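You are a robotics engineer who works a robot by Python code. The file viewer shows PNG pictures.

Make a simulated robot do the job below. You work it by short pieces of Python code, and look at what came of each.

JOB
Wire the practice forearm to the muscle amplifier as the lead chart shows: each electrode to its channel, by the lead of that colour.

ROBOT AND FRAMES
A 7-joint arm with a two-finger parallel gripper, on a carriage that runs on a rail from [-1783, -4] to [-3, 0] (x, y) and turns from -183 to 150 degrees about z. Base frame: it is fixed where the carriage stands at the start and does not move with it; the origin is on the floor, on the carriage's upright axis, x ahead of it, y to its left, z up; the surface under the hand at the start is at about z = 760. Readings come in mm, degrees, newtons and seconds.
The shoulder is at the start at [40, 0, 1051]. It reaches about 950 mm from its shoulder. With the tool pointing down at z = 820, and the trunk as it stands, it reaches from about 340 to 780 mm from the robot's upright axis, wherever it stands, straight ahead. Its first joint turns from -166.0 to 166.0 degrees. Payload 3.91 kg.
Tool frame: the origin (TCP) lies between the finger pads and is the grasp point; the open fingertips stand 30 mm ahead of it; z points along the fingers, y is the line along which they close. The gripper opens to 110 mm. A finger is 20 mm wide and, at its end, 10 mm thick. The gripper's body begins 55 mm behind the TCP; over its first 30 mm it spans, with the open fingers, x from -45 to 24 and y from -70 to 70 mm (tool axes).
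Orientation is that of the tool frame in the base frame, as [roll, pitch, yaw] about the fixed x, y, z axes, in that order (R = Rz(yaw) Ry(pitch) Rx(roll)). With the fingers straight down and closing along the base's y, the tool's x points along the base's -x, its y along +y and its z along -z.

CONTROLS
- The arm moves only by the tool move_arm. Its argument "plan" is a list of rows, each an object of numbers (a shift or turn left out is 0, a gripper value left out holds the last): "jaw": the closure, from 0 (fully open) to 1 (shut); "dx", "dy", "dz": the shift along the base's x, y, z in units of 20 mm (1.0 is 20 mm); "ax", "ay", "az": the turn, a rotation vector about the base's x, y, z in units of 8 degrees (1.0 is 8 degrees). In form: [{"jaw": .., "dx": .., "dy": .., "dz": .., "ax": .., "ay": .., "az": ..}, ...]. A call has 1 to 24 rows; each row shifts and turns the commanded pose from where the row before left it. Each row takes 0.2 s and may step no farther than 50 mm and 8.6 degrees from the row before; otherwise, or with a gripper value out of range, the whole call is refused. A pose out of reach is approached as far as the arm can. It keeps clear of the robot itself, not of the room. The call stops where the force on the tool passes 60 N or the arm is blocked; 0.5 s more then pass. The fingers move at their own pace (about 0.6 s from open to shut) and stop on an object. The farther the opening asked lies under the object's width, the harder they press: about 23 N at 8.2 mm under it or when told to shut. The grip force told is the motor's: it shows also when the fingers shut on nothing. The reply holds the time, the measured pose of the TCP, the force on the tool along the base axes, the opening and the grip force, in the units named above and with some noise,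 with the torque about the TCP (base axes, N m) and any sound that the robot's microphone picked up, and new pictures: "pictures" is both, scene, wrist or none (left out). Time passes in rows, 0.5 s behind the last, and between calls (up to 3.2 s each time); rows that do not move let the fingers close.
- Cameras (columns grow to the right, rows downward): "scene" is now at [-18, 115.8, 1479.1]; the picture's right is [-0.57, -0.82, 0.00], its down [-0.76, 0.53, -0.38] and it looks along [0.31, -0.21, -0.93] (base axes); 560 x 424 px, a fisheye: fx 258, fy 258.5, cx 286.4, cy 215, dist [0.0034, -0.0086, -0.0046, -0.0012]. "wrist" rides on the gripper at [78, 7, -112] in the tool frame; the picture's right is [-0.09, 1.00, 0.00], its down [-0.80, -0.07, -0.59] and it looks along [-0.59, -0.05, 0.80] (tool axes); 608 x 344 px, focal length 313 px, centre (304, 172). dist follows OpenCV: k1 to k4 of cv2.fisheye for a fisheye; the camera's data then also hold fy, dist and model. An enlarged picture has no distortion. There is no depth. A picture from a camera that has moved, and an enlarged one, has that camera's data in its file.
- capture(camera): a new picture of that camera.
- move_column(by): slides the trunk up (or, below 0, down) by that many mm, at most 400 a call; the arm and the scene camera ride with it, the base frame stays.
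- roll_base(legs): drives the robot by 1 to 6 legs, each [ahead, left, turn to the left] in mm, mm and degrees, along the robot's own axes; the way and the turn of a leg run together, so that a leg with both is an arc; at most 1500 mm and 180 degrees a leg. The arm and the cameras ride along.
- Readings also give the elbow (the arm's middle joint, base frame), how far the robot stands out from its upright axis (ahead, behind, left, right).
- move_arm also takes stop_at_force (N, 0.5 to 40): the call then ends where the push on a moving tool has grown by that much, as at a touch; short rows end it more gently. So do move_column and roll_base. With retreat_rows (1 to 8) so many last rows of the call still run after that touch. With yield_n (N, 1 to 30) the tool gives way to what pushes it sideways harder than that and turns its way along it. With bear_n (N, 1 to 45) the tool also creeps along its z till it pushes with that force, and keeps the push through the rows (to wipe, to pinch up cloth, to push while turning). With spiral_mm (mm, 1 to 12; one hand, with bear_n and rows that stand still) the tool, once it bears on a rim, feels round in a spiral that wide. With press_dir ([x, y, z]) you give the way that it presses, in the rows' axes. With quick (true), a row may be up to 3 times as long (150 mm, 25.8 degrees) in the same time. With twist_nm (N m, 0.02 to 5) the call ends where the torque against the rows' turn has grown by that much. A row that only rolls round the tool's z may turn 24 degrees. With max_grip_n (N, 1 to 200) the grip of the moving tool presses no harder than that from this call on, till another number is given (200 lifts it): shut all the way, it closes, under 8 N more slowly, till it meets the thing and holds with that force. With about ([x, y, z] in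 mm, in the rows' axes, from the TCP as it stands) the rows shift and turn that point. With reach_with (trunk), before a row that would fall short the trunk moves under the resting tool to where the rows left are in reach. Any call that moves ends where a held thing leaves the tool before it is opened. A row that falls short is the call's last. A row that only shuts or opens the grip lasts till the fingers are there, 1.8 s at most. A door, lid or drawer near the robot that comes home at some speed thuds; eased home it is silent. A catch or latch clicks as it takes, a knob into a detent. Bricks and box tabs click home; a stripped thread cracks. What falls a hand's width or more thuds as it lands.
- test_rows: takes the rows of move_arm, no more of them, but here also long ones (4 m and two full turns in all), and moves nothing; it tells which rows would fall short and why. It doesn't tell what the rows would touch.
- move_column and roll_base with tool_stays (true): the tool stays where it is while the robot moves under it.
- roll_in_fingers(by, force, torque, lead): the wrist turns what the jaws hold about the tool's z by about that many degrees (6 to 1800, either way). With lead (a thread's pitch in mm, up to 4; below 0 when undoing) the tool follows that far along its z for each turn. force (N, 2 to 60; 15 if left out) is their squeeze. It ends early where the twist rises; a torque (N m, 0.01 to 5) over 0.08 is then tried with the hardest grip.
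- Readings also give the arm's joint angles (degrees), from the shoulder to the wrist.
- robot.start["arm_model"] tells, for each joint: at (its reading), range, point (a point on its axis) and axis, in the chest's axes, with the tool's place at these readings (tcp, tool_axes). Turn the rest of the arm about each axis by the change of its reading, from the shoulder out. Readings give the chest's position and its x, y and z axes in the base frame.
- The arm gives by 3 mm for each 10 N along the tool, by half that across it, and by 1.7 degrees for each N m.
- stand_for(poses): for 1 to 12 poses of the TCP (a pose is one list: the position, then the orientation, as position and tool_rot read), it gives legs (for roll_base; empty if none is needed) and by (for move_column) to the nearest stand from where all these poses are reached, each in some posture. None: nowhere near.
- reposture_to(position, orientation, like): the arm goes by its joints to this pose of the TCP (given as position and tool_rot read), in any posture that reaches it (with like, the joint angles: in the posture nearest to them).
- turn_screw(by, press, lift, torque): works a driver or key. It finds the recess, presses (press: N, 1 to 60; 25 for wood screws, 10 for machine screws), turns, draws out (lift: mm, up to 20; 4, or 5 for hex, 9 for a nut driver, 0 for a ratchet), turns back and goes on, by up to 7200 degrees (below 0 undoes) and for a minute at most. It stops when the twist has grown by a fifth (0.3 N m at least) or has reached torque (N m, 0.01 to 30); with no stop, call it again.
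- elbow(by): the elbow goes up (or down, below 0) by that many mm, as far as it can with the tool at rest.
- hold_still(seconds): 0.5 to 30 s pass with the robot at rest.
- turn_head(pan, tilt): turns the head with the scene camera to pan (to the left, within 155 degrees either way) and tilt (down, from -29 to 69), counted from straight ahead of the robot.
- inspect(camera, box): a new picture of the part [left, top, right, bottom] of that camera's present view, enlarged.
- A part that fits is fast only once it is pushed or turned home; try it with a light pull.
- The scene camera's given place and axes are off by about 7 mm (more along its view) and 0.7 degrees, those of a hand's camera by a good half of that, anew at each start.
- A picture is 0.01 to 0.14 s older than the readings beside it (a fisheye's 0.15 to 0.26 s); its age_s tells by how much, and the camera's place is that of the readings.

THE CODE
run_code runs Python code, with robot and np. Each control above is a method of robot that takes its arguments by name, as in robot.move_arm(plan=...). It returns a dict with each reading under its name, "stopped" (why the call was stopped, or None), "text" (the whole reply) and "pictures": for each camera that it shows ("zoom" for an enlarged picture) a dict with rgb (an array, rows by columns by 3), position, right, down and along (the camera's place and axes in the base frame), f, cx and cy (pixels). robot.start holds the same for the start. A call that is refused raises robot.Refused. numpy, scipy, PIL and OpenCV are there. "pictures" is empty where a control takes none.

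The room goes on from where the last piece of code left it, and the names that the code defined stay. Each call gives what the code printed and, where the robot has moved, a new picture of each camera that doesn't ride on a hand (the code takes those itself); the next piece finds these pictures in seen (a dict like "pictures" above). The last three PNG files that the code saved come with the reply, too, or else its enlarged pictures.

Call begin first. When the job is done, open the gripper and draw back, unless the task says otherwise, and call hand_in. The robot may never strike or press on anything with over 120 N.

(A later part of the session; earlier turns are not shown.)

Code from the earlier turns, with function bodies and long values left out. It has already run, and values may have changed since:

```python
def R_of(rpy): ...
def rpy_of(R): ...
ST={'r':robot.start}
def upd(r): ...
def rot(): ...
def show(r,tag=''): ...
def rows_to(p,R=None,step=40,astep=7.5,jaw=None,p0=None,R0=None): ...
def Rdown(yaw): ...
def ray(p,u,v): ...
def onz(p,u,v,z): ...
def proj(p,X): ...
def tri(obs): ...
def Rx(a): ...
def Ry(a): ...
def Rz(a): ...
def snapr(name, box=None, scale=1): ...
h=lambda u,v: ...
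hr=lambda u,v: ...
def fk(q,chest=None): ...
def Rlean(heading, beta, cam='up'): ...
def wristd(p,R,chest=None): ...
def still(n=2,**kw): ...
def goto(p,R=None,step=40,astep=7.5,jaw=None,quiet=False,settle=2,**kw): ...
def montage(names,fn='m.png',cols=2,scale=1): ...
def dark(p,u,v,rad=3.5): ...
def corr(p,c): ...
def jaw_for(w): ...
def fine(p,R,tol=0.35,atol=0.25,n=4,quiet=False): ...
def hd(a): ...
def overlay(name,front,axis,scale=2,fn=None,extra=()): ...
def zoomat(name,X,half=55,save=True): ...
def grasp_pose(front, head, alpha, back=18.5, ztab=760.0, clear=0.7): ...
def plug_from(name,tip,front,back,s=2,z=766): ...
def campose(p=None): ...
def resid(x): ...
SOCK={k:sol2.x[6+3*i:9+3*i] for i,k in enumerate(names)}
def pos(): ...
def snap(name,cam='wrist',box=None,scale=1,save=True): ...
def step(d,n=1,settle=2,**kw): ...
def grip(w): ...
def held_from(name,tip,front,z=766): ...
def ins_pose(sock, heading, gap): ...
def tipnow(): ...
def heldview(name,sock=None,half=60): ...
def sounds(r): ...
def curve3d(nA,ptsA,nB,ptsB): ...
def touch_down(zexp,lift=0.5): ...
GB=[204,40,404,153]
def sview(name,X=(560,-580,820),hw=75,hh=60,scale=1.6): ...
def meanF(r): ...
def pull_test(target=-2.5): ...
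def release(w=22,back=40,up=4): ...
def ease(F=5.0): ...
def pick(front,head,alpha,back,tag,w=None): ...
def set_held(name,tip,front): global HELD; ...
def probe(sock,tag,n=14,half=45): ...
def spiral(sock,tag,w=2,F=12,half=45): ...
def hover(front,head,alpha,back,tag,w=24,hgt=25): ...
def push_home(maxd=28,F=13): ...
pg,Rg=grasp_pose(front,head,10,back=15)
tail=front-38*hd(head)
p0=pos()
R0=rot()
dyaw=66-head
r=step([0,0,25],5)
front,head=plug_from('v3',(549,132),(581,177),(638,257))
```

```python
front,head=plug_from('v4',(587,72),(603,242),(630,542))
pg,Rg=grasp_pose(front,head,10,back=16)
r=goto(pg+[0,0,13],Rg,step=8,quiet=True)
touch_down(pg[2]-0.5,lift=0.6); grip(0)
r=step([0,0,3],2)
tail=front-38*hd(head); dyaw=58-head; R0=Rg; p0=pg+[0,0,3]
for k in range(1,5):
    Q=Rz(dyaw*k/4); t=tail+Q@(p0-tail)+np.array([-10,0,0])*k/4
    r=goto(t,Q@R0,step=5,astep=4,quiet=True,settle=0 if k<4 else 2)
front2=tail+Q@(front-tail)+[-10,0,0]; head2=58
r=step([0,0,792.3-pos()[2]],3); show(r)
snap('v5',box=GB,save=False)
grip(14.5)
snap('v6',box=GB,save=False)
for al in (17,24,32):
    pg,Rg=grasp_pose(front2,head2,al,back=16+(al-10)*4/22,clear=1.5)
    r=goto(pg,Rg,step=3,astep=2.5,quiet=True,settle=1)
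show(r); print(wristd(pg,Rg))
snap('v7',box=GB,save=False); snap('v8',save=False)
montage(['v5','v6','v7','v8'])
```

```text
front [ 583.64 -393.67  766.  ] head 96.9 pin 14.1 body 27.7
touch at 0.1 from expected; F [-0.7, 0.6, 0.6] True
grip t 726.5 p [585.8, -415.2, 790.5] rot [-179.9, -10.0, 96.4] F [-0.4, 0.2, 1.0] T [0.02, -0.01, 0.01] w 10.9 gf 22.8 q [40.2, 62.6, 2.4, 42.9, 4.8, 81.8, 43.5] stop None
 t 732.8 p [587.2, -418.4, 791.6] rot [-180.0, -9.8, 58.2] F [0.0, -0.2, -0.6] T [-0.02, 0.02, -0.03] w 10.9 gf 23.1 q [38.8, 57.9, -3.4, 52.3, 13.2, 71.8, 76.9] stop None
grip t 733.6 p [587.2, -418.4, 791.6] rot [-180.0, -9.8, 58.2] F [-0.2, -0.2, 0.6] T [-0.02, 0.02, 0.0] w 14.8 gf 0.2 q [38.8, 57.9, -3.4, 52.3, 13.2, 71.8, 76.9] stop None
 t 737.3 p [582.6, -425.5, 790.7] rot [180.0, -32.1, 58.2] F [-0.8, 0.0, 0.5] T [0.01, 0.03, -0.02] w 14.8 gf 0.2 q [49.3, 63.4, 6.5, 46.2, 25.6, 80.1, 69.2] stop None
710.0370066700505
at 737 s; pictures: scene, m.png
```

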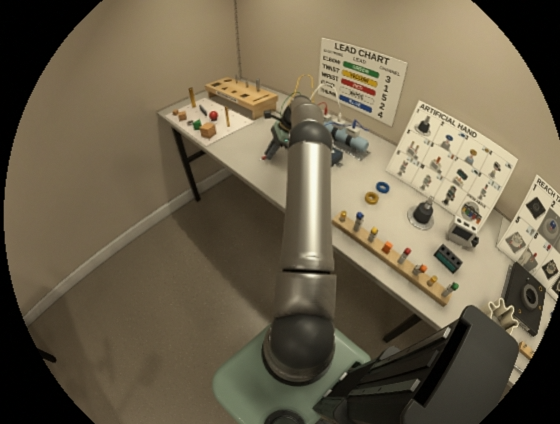

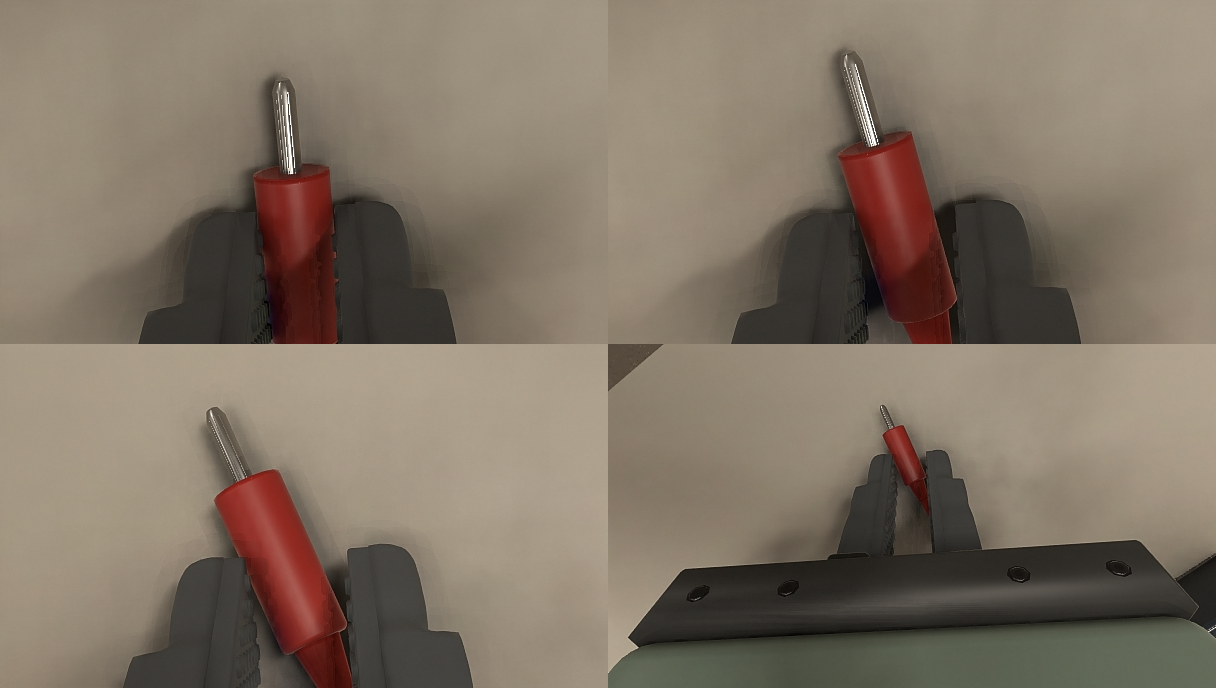

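```python
GB=[204,25,404,138]
r=step(7.5*hd(74)+[0,0,0.3],3); show(r)
r=upd(robot.move_arm(plan=[{'dz':-0.03}]*6,stop_at_force=2.8)); show(r)
r=step([0,0,0.5],1)
snap('v9',box=GB,save=False)
grip(0)
snap('v10',box=GB,save=False)
montage(['v10','v9'])
```

```text
t 738.4 p [584.9, -416.7, 791.5] rot [-180.0, -32.1, 58.2] F [-0.5, 0.4, 0.4] T [0.03, 0.0, 0.01] w 14.8 gf 0.0 q [48.9, 62.6, 6.6, 47.8, 25.7, 79.1, 69.4] stop None
 t 740.1 p [583.4, -415.9, 791.0] rot [-179.9, -32.0, 58.3] F [-0.5, -0.1, 0.2] T [-0.03, 0.0, -0.01] w 14.0 gf 0.0 q [48.9, 62.6, 6.6, 47.8, 25.7, 79.1, 69.3] stop stopped in row 6: the force on the tool changed by as much as was asked; the commanded pose now lies on the row's line, as far along as the tool got
grip t 741.8 p [583.6, -416.0, 791.1] rot [180.0, -32.0, 58.3] F [0.1, -0.1, 0.2] T [0.02, 0.04, 0.0] w 10.8 gf 20.8 q [48.9, 62.6, 6.6, 47.8, 25.7, 79.1, 69.3] stop None
at 742 s; pictures: scene, m.png
```

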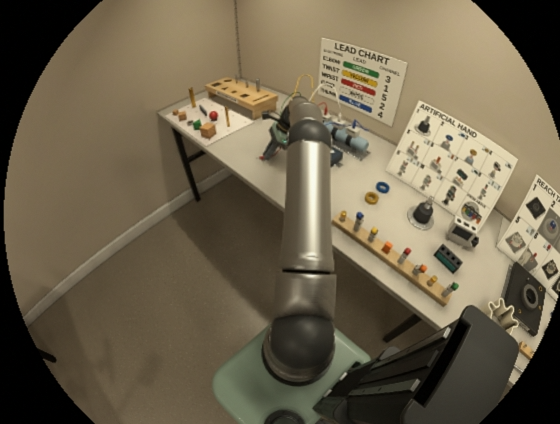

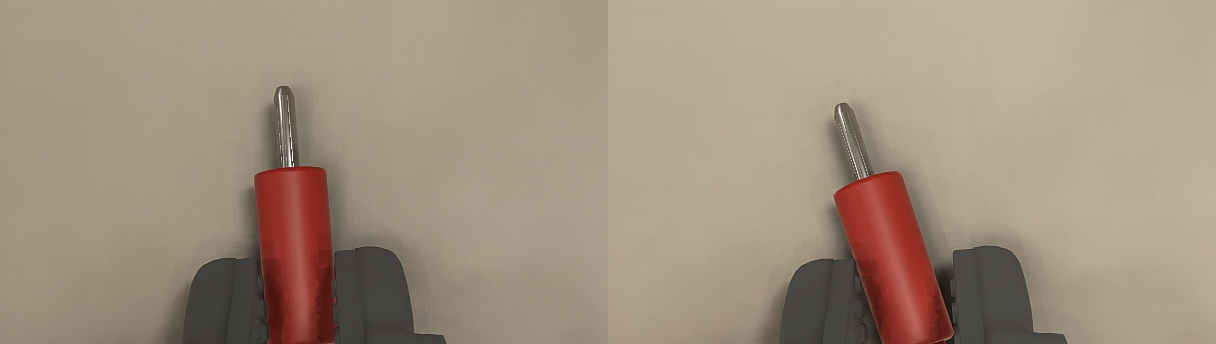

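```python
r=step([0,0,1.0],1,settle=1); r=step(15*hd(80),5,settle=1); r=step([0,0,-1.0],1)
grip(14.5)
snap('v11',box=GB,save=False)
r=step(7.0*hd(62),3); show(r)
snap('v12',box=GB,save=False)
grip(0)
snap('v13',box=GB,save=False)
montage(['v13','v11','v12'])
```

```text
grip t 745.4 p [586.2, -402.7, 791.5] rot [180.0, -32.0, 58.3] F [0.1, -0.4, 0.0] T [0.01, 0.03, -0.01] w 14.9 gf 0.3 q [48.2, 60.5, 6.8, 52.1, 26.1, 76.7, 69.2] stop None
 t 746.5 p [588.8, -396.4, 790.7] rot [180.0, -32.0, 58.3] F [-0.2, 0.4, 0.3] T [0.03, 0.0, 0.01] w 15.1 gf 0.6 q [47.8, 59.9, 6.9, 53.2, 26.2, 76.0, 69.3] stop None
grip t 747.5 p [588.8, -396.5, 790.8] rot [180.0, -32.0, 58.4] F [0.2, -0.8, 0.4] T [0.0, 0.0, 0.01] w 10.7 gf 20.8 q [47.8, 59.9, 6.9, 53.1, 26.2, 76.0, 69.3] stop None
at 748 s; pictures: scene, m.png
```

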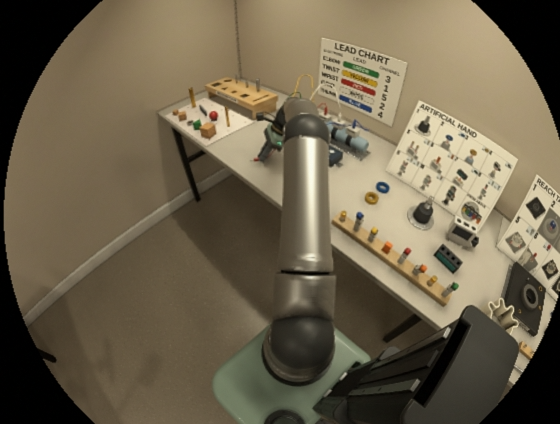

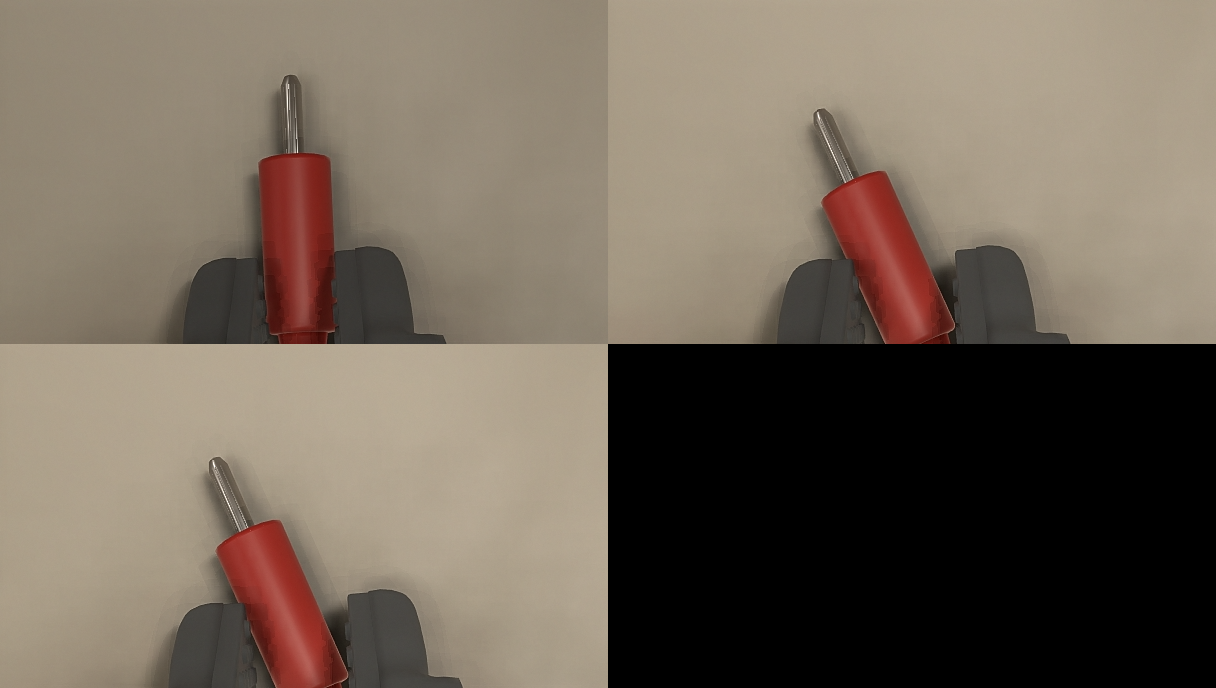

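```python
r=step([0,0,2.0],1,settle=1)
Rn=Rlean(92,32,'up'); pn=np.array([555,-404,793.3]); print(wristd(pn,Rn))
r=goto(pn,Rn,step=4,astep=3)
r=step([0,0,791.8-pos()[2]],2)
grip(26)
snap('v14',box=[204,10,404,123],scale=2);
```

```text
730.8736138576578
 t 751.0 p [554.9, -406.5, 792.8] rot [-179.9, -32.1, 91.7] F [0.2, 0.7, -0.1] T [0.0, 0.0, -0.01] w 10.7 gf 21.1 q [46.8, 70.7, 7.7, 31.1, 15.4, 101.4, 45.5] stop None
grip t 752.9 p [555.1, -405.7, 792.1] rot [-179.9, -32.1, 91.7] F [0.6, 0.2, -1.1] T [0.0, 0.04, -0.04] w 25.8 gf 0.0 q [46.8, 70.8, 7.7, 31.2, 15.4, 101.2, 45.5] stop None
at 753 s; pictures: scene, v14.png
```

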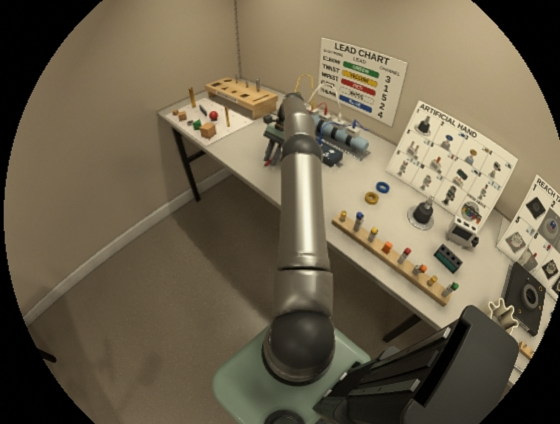

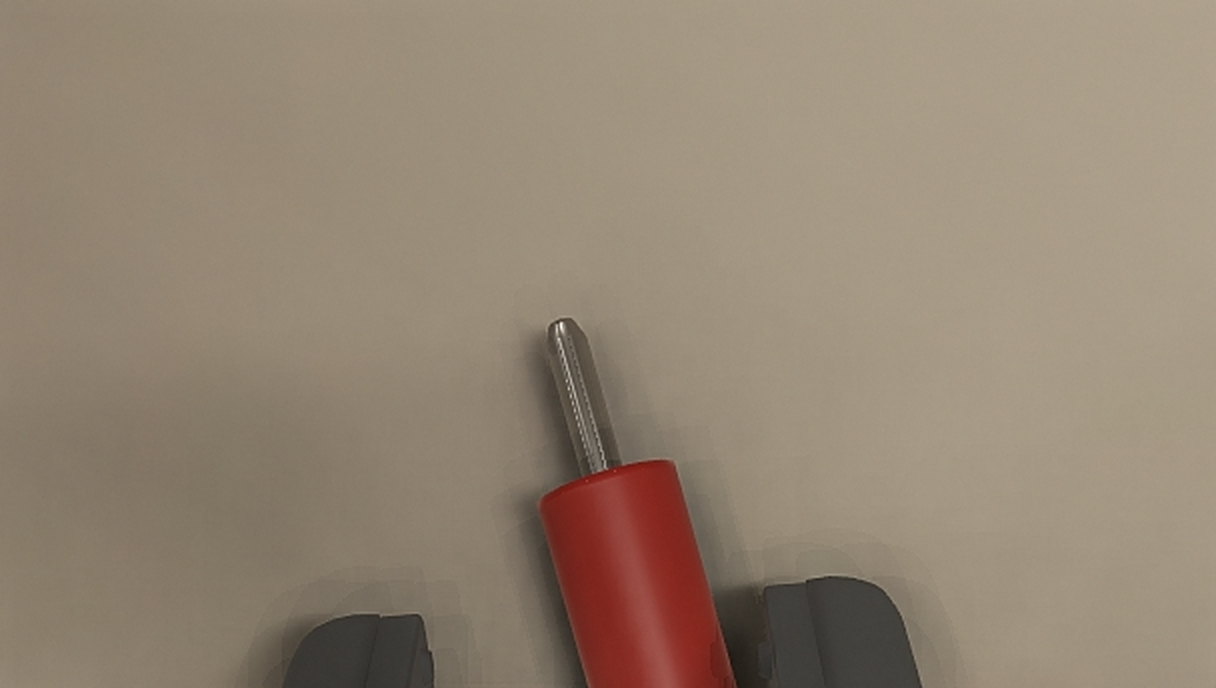

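```python
T=onz('v14',562/2,319/2,766); F=onz('v14',607/2,482/2,766); hh=np.degrees(np.arctan2(*(T-F)[1::-1])); print(F,hh)
mid=F-20*hd(hh); head=hh-4; front=mid+20*hd(head)
pg,Rg=grasp_pose(front,head,30,back=19,clear=1.5); print(pg,wristd(pg,Rg))
r=goto(pg,Rg,step=2,astep=2)
touch_down(pg[2]-1.3,lift=0.6)
snap('v15',box=GB,save=False)
grip(0)
snap('v16',box=GB,save=False)
montage(['v16','v15'])
```

```text
[ 556.59 -370.08  766.  ] 103.14330614021327
[ 562.4  -397.39  792.48] 735.806366998008
 t 754.6 p [562.6, -396.2, 791.0] rot [-179.7, -30.0, 99.1] F [-0.3, 0.2, 0.0] T [0.03, -0.01, 0.0] w 25.8 gf 0.1 q [44.4, 71.9, 6.9, 28.3, 12.3, 103.3, 40.4] stop None
touch at 0.6 from expected; F [0.0, -0.6, 0.7] True
grip t 757.2 p [562.6, -397.3, 791.1] rot [-179.8, -30.0, 99.1] F [0.0, 0.2, 0.2] T [-0.01, 0.01, 0.01] w 10.3 gf 23.0 q [44.4, 72.1, 6.9, 27.9, 12.4, 103.5, 40.5] stop None
at 757 s; pictures: scene, m.png
```

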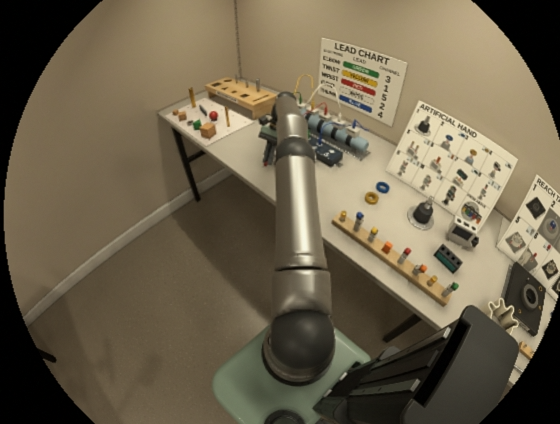

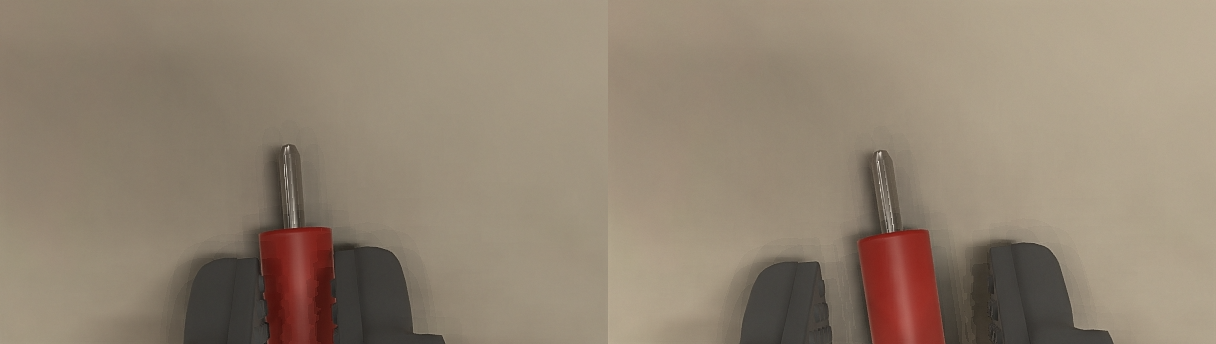

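```python
print(set_held('v16',(289,145),(295.5,231)))
print(pos(), rot(), tipnow())
```

```text
tip in tool [23.12  0.47 42.88] front [11.14  0.48 35.96] axis [0.87 0.   0.5 ] seen axis [ 0.87 -0.    0.5 ]
None
[ 562.3  -397.22  791.63] [[-0.14  0.99 -0.08]
 [ 0.86  0.16  0.49]
 [ 0.5  -0.   -0.87]] [ 555.59 -356.3   766.06]
at 757 s; pictures: none, as the robot has not moved
```

```python
R1=Rlean(-81,-20,'low')
p1=pos()+[-2,-12,25]
print(wristd(p1,R1))
r=goto(p1,R1,step=8,astep=3)
snap('w1'); sview('s1',X=(560,-540,860),hw=95,hh=75)
print(pos(), tipnow())
```

```text
721.0084246661462
 t 758.6 p [559.1, -409.3, 816.7] rot [179.6, -19.8, 99.2] F [0.1, -0.5, 0.2] T [-0.01, 0.01, 0.01] w 10.3 gf 23.0 q [43.6, 62.3, 4.3, 41.1, 9.0, 91.8, 38.8] stop None
[ 559.15 -409.12  816.97] [ 553.64 -373.26  784.46]
at 759 s; pictures: scene, w1.png, s1.png
```

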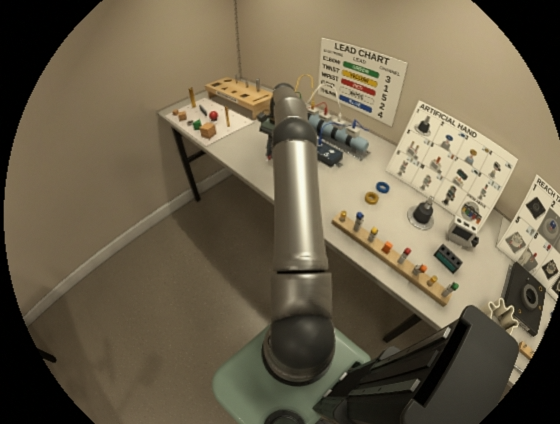

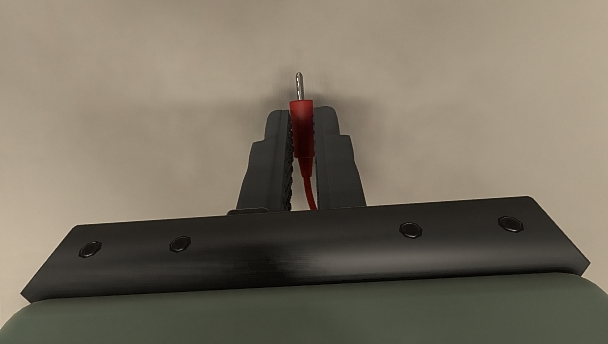

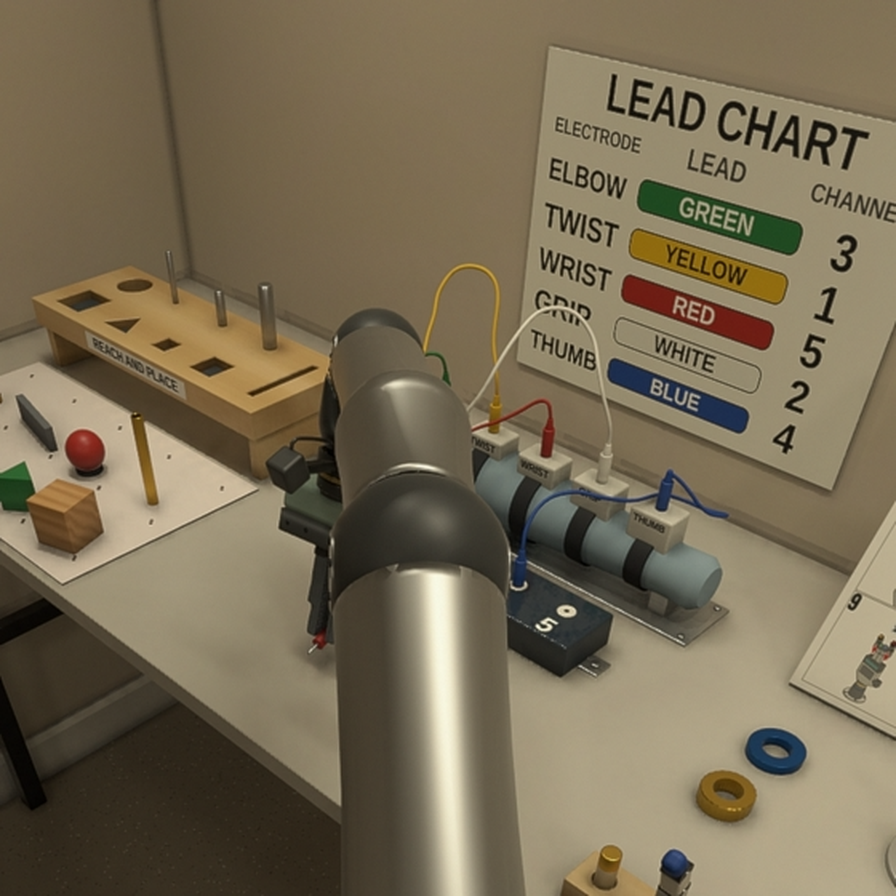

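```python
print(ST['r']['chest position'])
R2=Rlean(-81,15,'low'); p2=np.array([565,-440,885.])
print(wristd(p2,R2))
r=goto(p2,R2,step=10,astep=4)
r=upd(robot.move_column(by=150,tool_stays=True)); show(r); print(ST['r']['chest position'])
snap('w2'); sview('s2',X=(560,-560,900),hw=95,hh=75)
print(pos(), tipnow())
```

```text
[0.0, -0.6, 913.1]
667.5441726664976
 t 760.9 p [568.2, -438.9, 884.0] rot [-179.9, 14.7, 98.6] F [-0.3, 0.8, -0.3] T [0.0, 0.0, 0.0] w 10.3 gf 23.2 q [32.9, 44.7, -7.1, 63.2, -5.8, 61.8, 46.1] stop None
 t 763.5 p [566.3, -438.0, 883.9] rot [-179.9, 14.7, 98.6] F [1.0, -0.6, 0.3] T [0.0, -0.01, -0.01] w 10.3 gf 22.9 q [32.7, 54.2, -7.1, 70.5, -6.5, 45.3, 49.1] stop None
[-0.2, 0.4, 1061.2]
[ 566.8  -438.02  883.44] [ 565.01 -426.68  836.09]
at 764 s; pictures: scene, w2.png, s2.png
```

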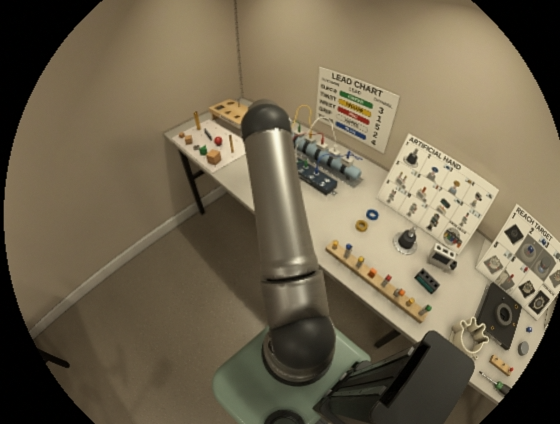

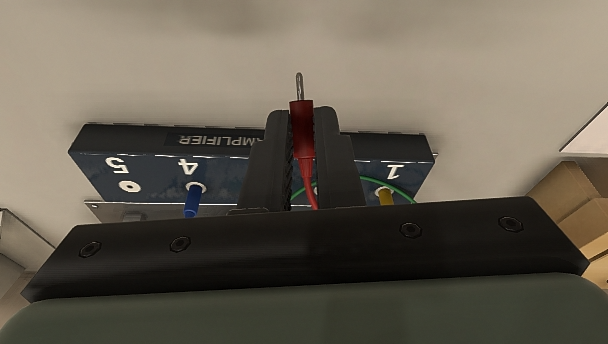

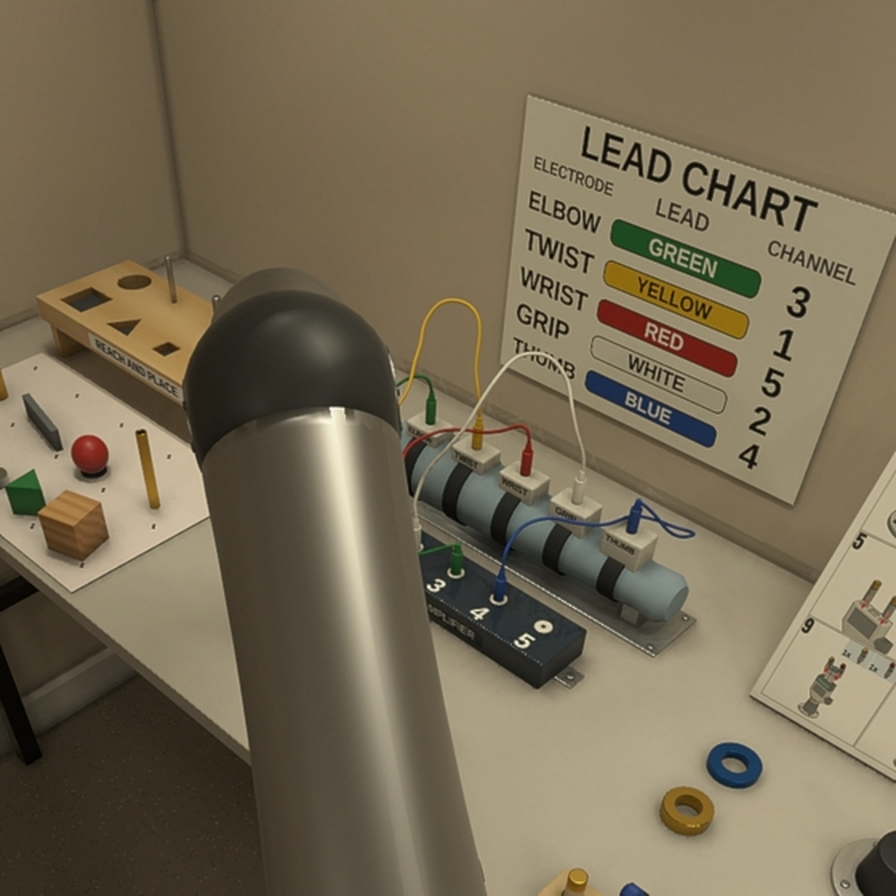

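```python
R3=Rlean(-78,35,'low'); p3=np.array([572,-490,1000.])
print(wristd(p3,R3))
r=goto(p3,R3,step=10,astep=3)
snap('w3'); sview('s3',X=(560,-580,950),hw=85,hh=70)
print(pos(), tipnow())
```

```text
640.4049873548007
 t 766.7 p [571.9, -491.1, 1001.4] rot [179.9, 35.3, 102.2] F [-0.1, -0.1, 0.7] T [-0.03, 0.0, 0.0] w 10.3 gf 22.6 q [25.7, 46.0, -18.6, 73.1, -16.1, 36.3, 52.8] stop None
[ 572.07 -490.72 1001.88] [ 573.39 -496.48  953.51]
at 767 s; pictures: scene, w3.png, s3.png
```

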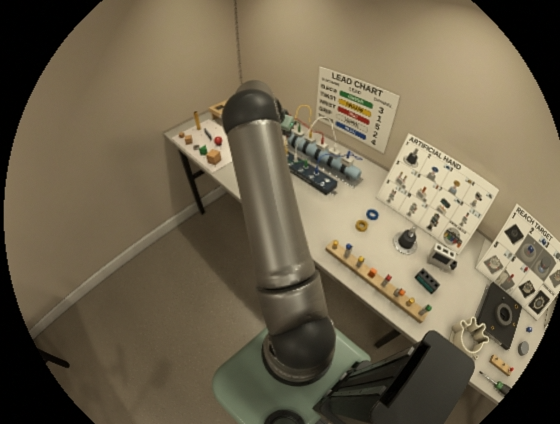

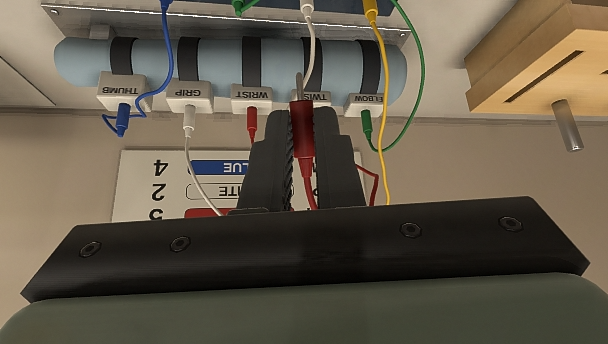

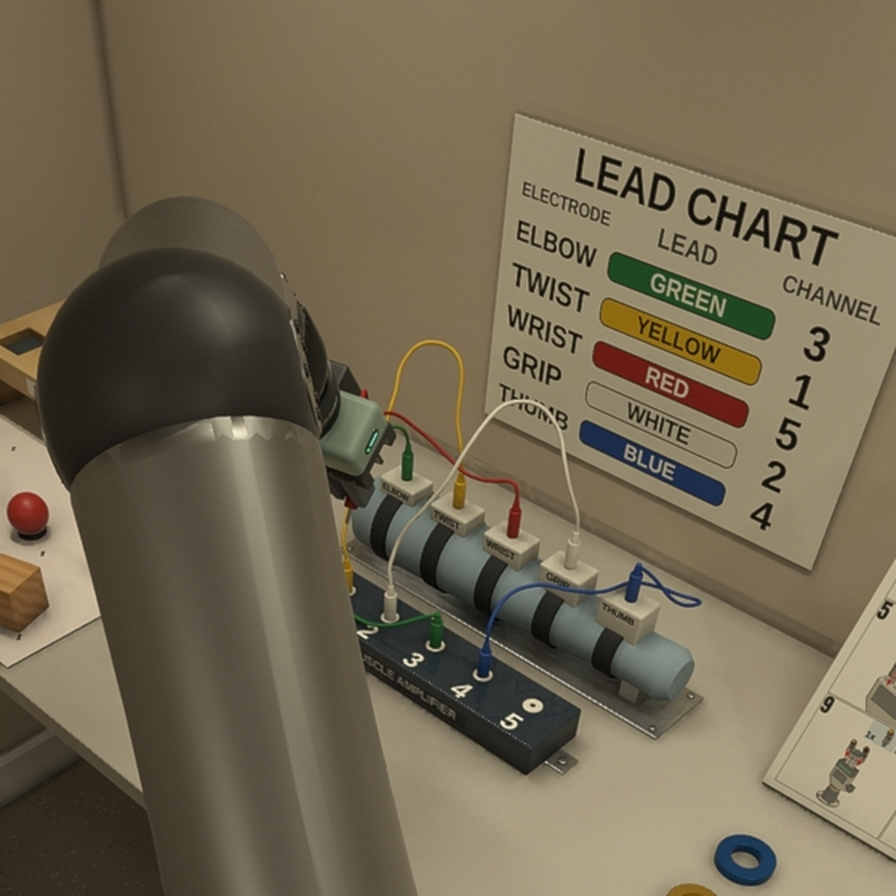

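```python
R4=Rlean(-75,40,'low'); p4=np.array([560,-565,1095.])
print(wristd(p4,R4))
r=goto([570,-520,1055],Rlean(-76,38,'low'),step=10,astep=3)
r=goto(p4,R4,step=10,astep=3)
snap('w4'); sview('s4',X=(550,-600,980),hw=85,hh=70)
print(pos(), tipnow())
```

```text
681.7559797264522
 t 769.0 p [572.1, -520.8, 1055.7] rot [179.9, 37.9, 103.8] F [0.7, 0.8, 0.2] T [0.0, -0.02, 0.02] w 10.3 gf 23.3 q [28.9, 44.6, -17.5, 67.2, -15.6, 39.6, 47.4] stop None
 t 771.0 p [556.9, -566.7, 1092.9] rot [-179.7, 40.3, 105.1] F [-0.3, 0.2, -0.1] T [-0.01, 0.0, 0.0] w 10.3 gf 22.6 q [34.2, 45.6, -15.8, 59.6, -14.4, 42.1, 40.9] stop None
[ 557.88 -565.88 1093.66] [ 560.3  -575.69 1046.  ]
at 771 s; pictures: scene, w4.png, s4.png
```

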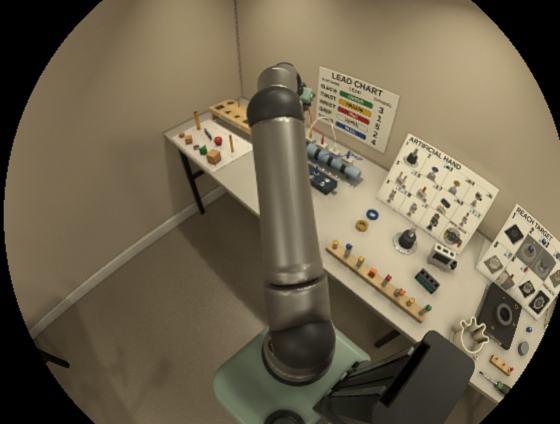

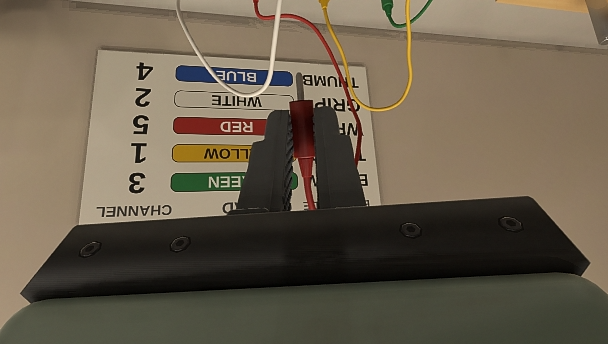

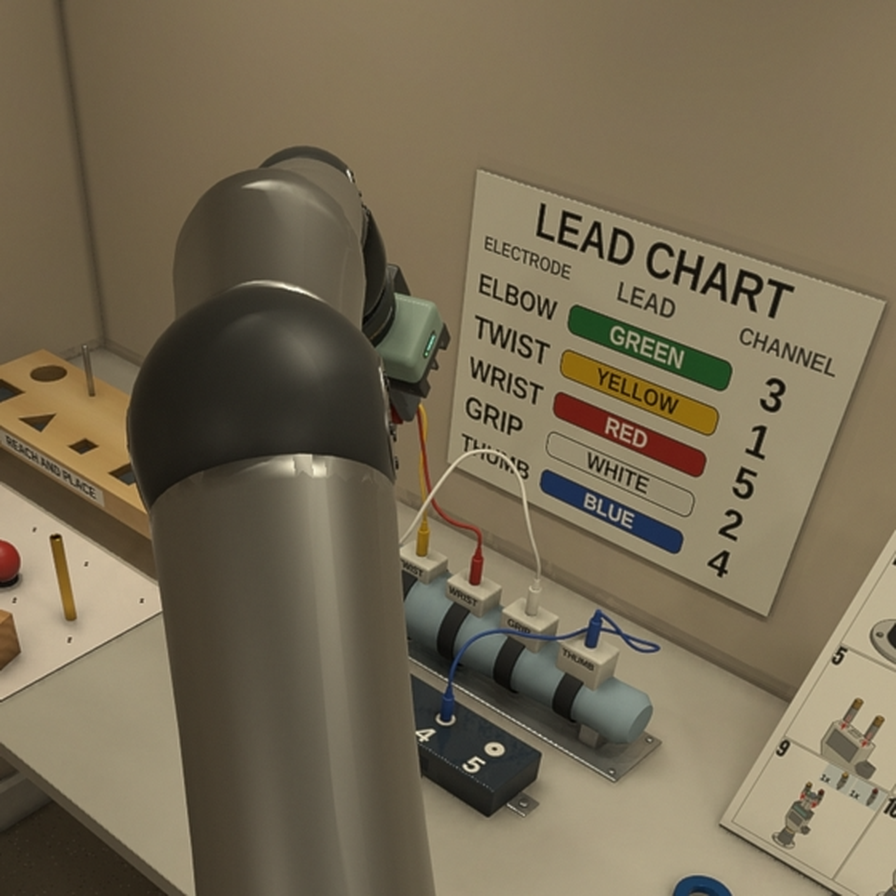

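```python
R5=Rlean(-72,45,'low'); p5=np.array([530,-630,1130.])
print(wristd(p5,R5))
r=goto(p5,R5,step=8,astep=3)
sview('s5',X=(520,-620,980),hw=85,hh=70)
p6=np.array([465,-630,1120.])
r=goto(p6,R5,step=8,astep=3)
snap('w6'); sview('s6',X=(520,-620,980),hw=85,hh=70)
print(pos(), tipnow())
```

```text
697.7132132359962
 t 773.6 p [532.1, -628.3, 1129.3] rot [179.7, 44.7, 107.7] F [0.3, 0.1, -0.1] T [0.0, -0.05, 0.05] w 10.3 gf 22.5 q [42.1, 47.1, -12.5, 52.4, -12.3, 40.3, 31.3] stop None
 t 776.3 p [464.3, -629.4, 1120.7] rot [-179.7, 45.0, 108.4] F [0.5, 0.5, -0.6] T [0.02, 0.01, -0.01] w 10.3 gf 23.1 q [45.1, 39.1, -12.6, 68.3, -12.2, 31.1, 28.1] stop None
[ 464.64 -629.66 1120.79] [ 468.84 -642.98 1074.11]
at 776 s; pictures: scene, s5.png, w6.png, s6.png
```

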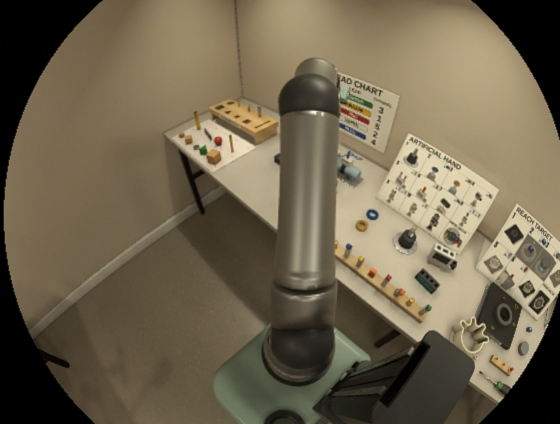

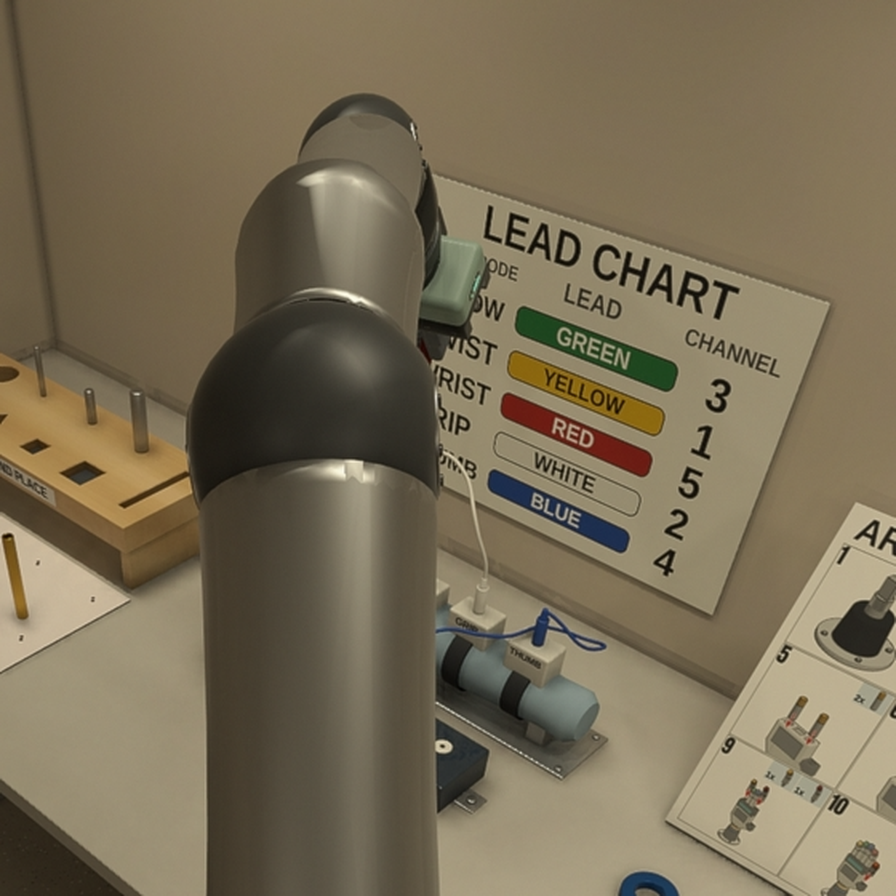

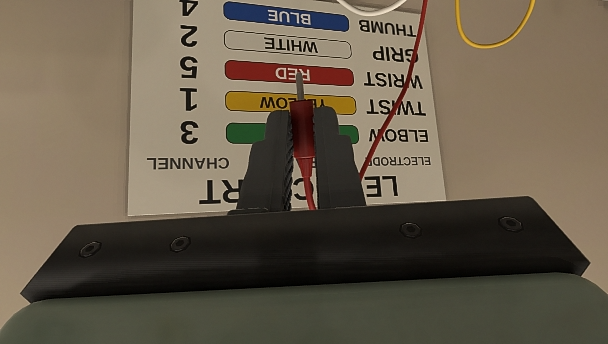

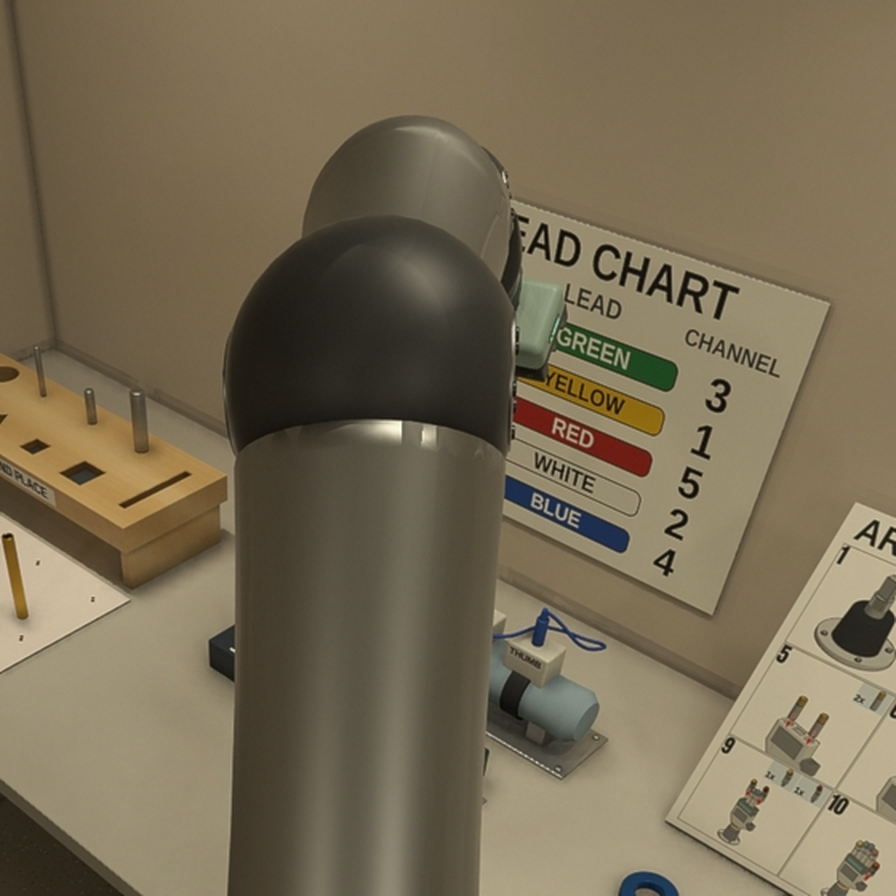

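```python
r=goto([425,-610,1075],Rlean(-72,42,'low'),step=8,astep=3)
snap('w7')
r=upd(robot.move_column(by=-130,tool_stays=True)); show(r); print(ST['r']['chest position'])
r=goto([412,-575,1005],Rlean(-72,42,'low'),step=7,astep=3)
snap('w8'); 
print(pos(), tipnow())
```

```text
t 778.5 p [424.5, -611.2, 1074.8] rot [-179.9, 42.0, 108.2] F [0.4, 0.2, -0.6] T [0.01, 0.0, 0.01] w 10.3 gf 22.8 q [46.5, 35.6, -12.3, 80.6, -11.7, 24.5, 26.9] stop None
 t 781.1 p [425.0, -610.3, 1076.1] rot [-179.9, 42.0, 108.2] F [0.0, 0.5, 0.3] T [0.02, 0.0, 0.04] w 10.3 gf 22.9 q [50.3, 31.1, -7.1, 66.8, -11.3, 42.2, 22.6] stop None
[-0.4, -0.1, 932.8]
 t 784.0 p [411.5, -575.0, 1005.0] rot [-179.9, 42.0, 108.2] F [-0.3, -0.7, -0.4] T [0.0, 0.01, -0.02] w 10.3 gf 23.2 q [45.7, 27.0, -11.0, 85.2, -14.9, 28.7, 28.7] stop None
[ 411.4  -574.54 1004.64] [ 414.92 -585.49  957.3 ]
at 784 s; pictures: scene, w7.png, w8.png
```

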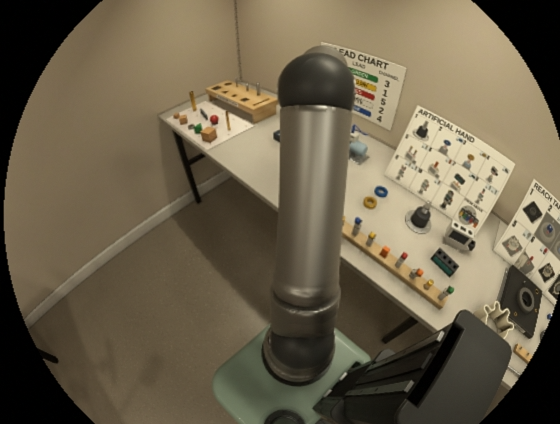

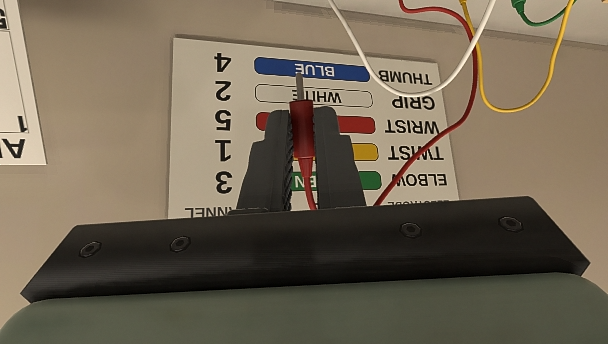

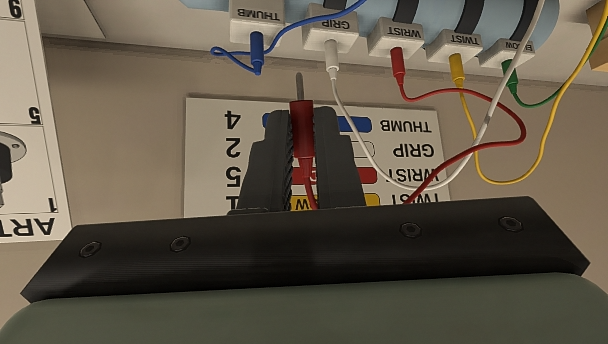

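```python
HEAD=-78
pi_,Ri=ins_pose('5',HEAD,4); print(pi_, wristd(pi_,Ri))
r=goto(pi_+[0,0,110]-8*hd(HEAD),Rlean(HEAD,52,'low'),step=7,astep=3)
snap('w9')
r=goto(pi_+[0,0,55],Ri,step=6,astep=3)
snap('w10')
print(pos(), tipnow())
```

```text
[ 413.73 -555.2   842.89] 509.32878786699814
 t 786.4 p [412.1, -547.5, 953.3] rot [179.4, 51.9, 101.8] F [0.7, -0.1, 0.6] T [-0.03, -0.02, 0.02] w 10.3 gf 22.6 q [19.2, 31.5, -40.1, 99.5, -27.7, 9.8, 57.1] stop None
 t 789.0 p [413.1, -555.5, 898.6] rot [-179.8, 60.0, 101.8] F [-0.6, 0.4, 0.1] T [0.0, -0.03, -0.01] w 10.3 gf 23.4 q [7.0, 47.8, -58.5, 104.3, -21.1, -7.2, 65.6] stop None
[ 413.3  -555.31  897.91] [ 418.39 -580.38  856.45]
at 789 s; pictures: scene, w9.png, w10.png
```

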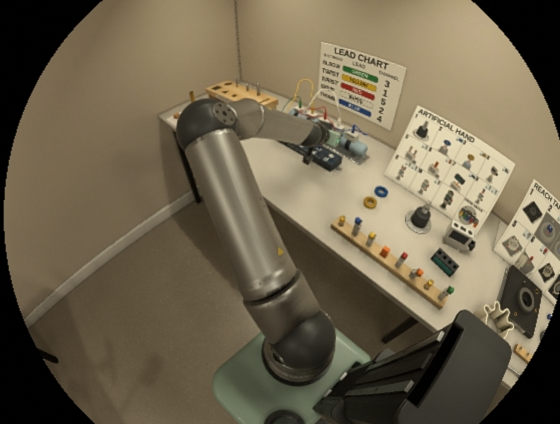

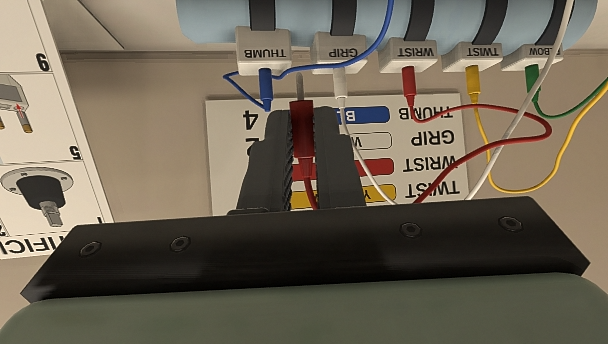

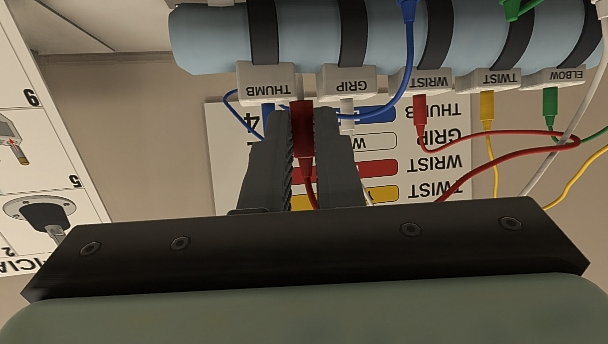

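```python
sview('s10',X=(520,-600,900),hw=55,hh=45)
print([ (j['range']) for j in robot.start['arm_model']['joints']] if 'joints' in robot.start['arm_model'] else robot.start['arm_model'])
print(ST['r']['elbow'] if 'elbow' in ST['r'] else list(ST['r'].keys()))
```

```text
{'at': [82.06, 6.93, -3.19, 108.04, 0.42, 65.05, -85.4], 'range': [[-164.0, 164.0], [-84.0, 118.0], [-147.0, 147.0], [2.0, 147.0], [-164.0, 164.0], [-115.0, 115.0], [-172.0, 172.0]], 'point': [[40.0, 0.0, -160.0], [40.0, 0.0, 0.0], [41.9, -13.6, 113.2], [49.4, -82.8, 372.7], [59.4, -202.8, 358.3], [77.2, -424.0, 255.0], [77.2, -424.0, 185.0]], 'axis': [[0.0, 0.0, -1.0], [0.9904, 0.1382, 0.0], [0.0167, -0.1194, 0.9927], [0.9965, 0.0833, -0.0067], [0.0727, -0.9037, -0.4219], [0.9968, 0.0803, -0.0001], [-0.0001, 0.0, -1.0]], 'slides': [False, False, False, False, False, False, False], 'tcp': [77.2, -424.0, 50.0], 'tool_axes': [[-1.0, 0.0, 0.0001], [0.0, 1.0, 0.0], [-0.0001, 0.0, -1.0]]}
[324.9, -69.1, 1172.2]
at 789 s; pictures: s10.png
```

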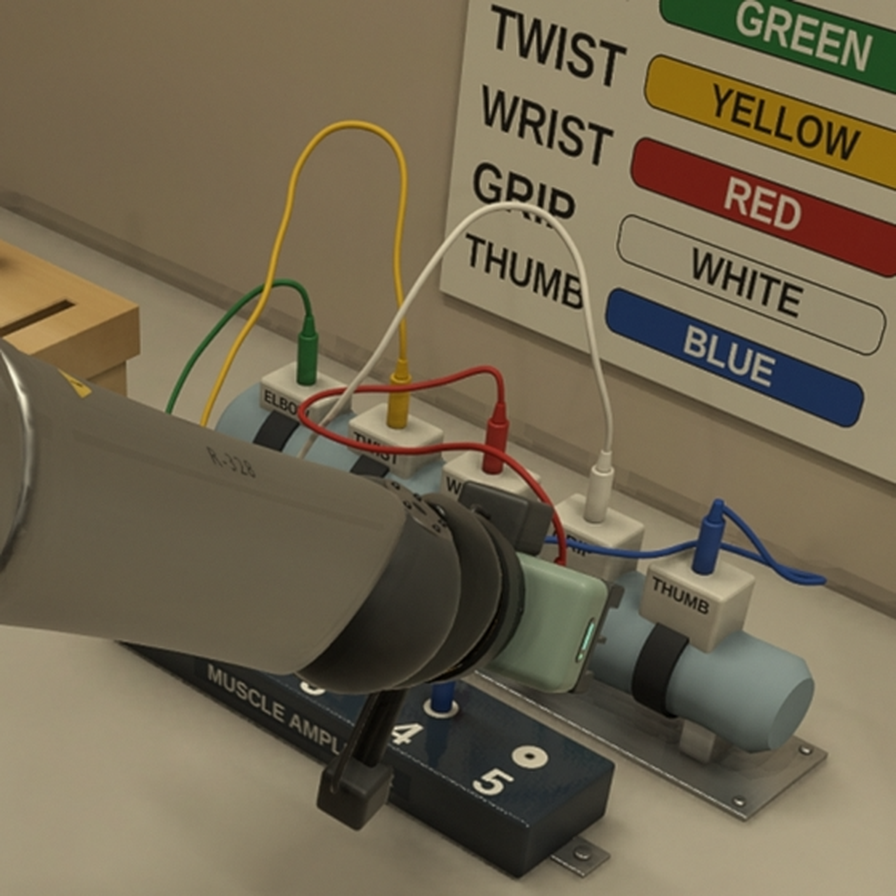

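```python
r=goto(pi_+[0,0,20],Ri,step=5)
snap('w11')
r=goto(pi_+[0,0,3]-0.9*Ri[:,1]+0.9*hd(HEAD),Ri,step=4)
print(tipnow()-SOCK['5'], (tipnow()-SOCK['5'])@hd(HEAD))
heldview('h1','5',half=45)
sview('s11',X=(520,-600,880),hw=55,hh=45)
```

```text
t 791.0 p [414.2, -556.2, 862.7] rot [-179.7, 60.0, 102.3] F [-0.1, -1.0, -0.1] T [0.0, -0.03, -0.04] w 10.3 gf 22.7 q [7.2, 52.7, -58.6, 105.0, -18.1, -11.2, 66.2] stop None
 t 792.5 p [413.6, -556.4, 846.8] rot [-179.7, 60.0, 102.3] F [0.4, 0.2, -0.3] T [0.0, -0.01, 0.0] w 10.3 gf 23.0 q [6.8, 55.6, -59.5, 105.1, -19.7, -12.9, 70.4] stop None
[-0.1  -1.27  7.62] 1.218997686587451
at 793 s; pictures: scene, w11.png, h1.png, s11.png
```

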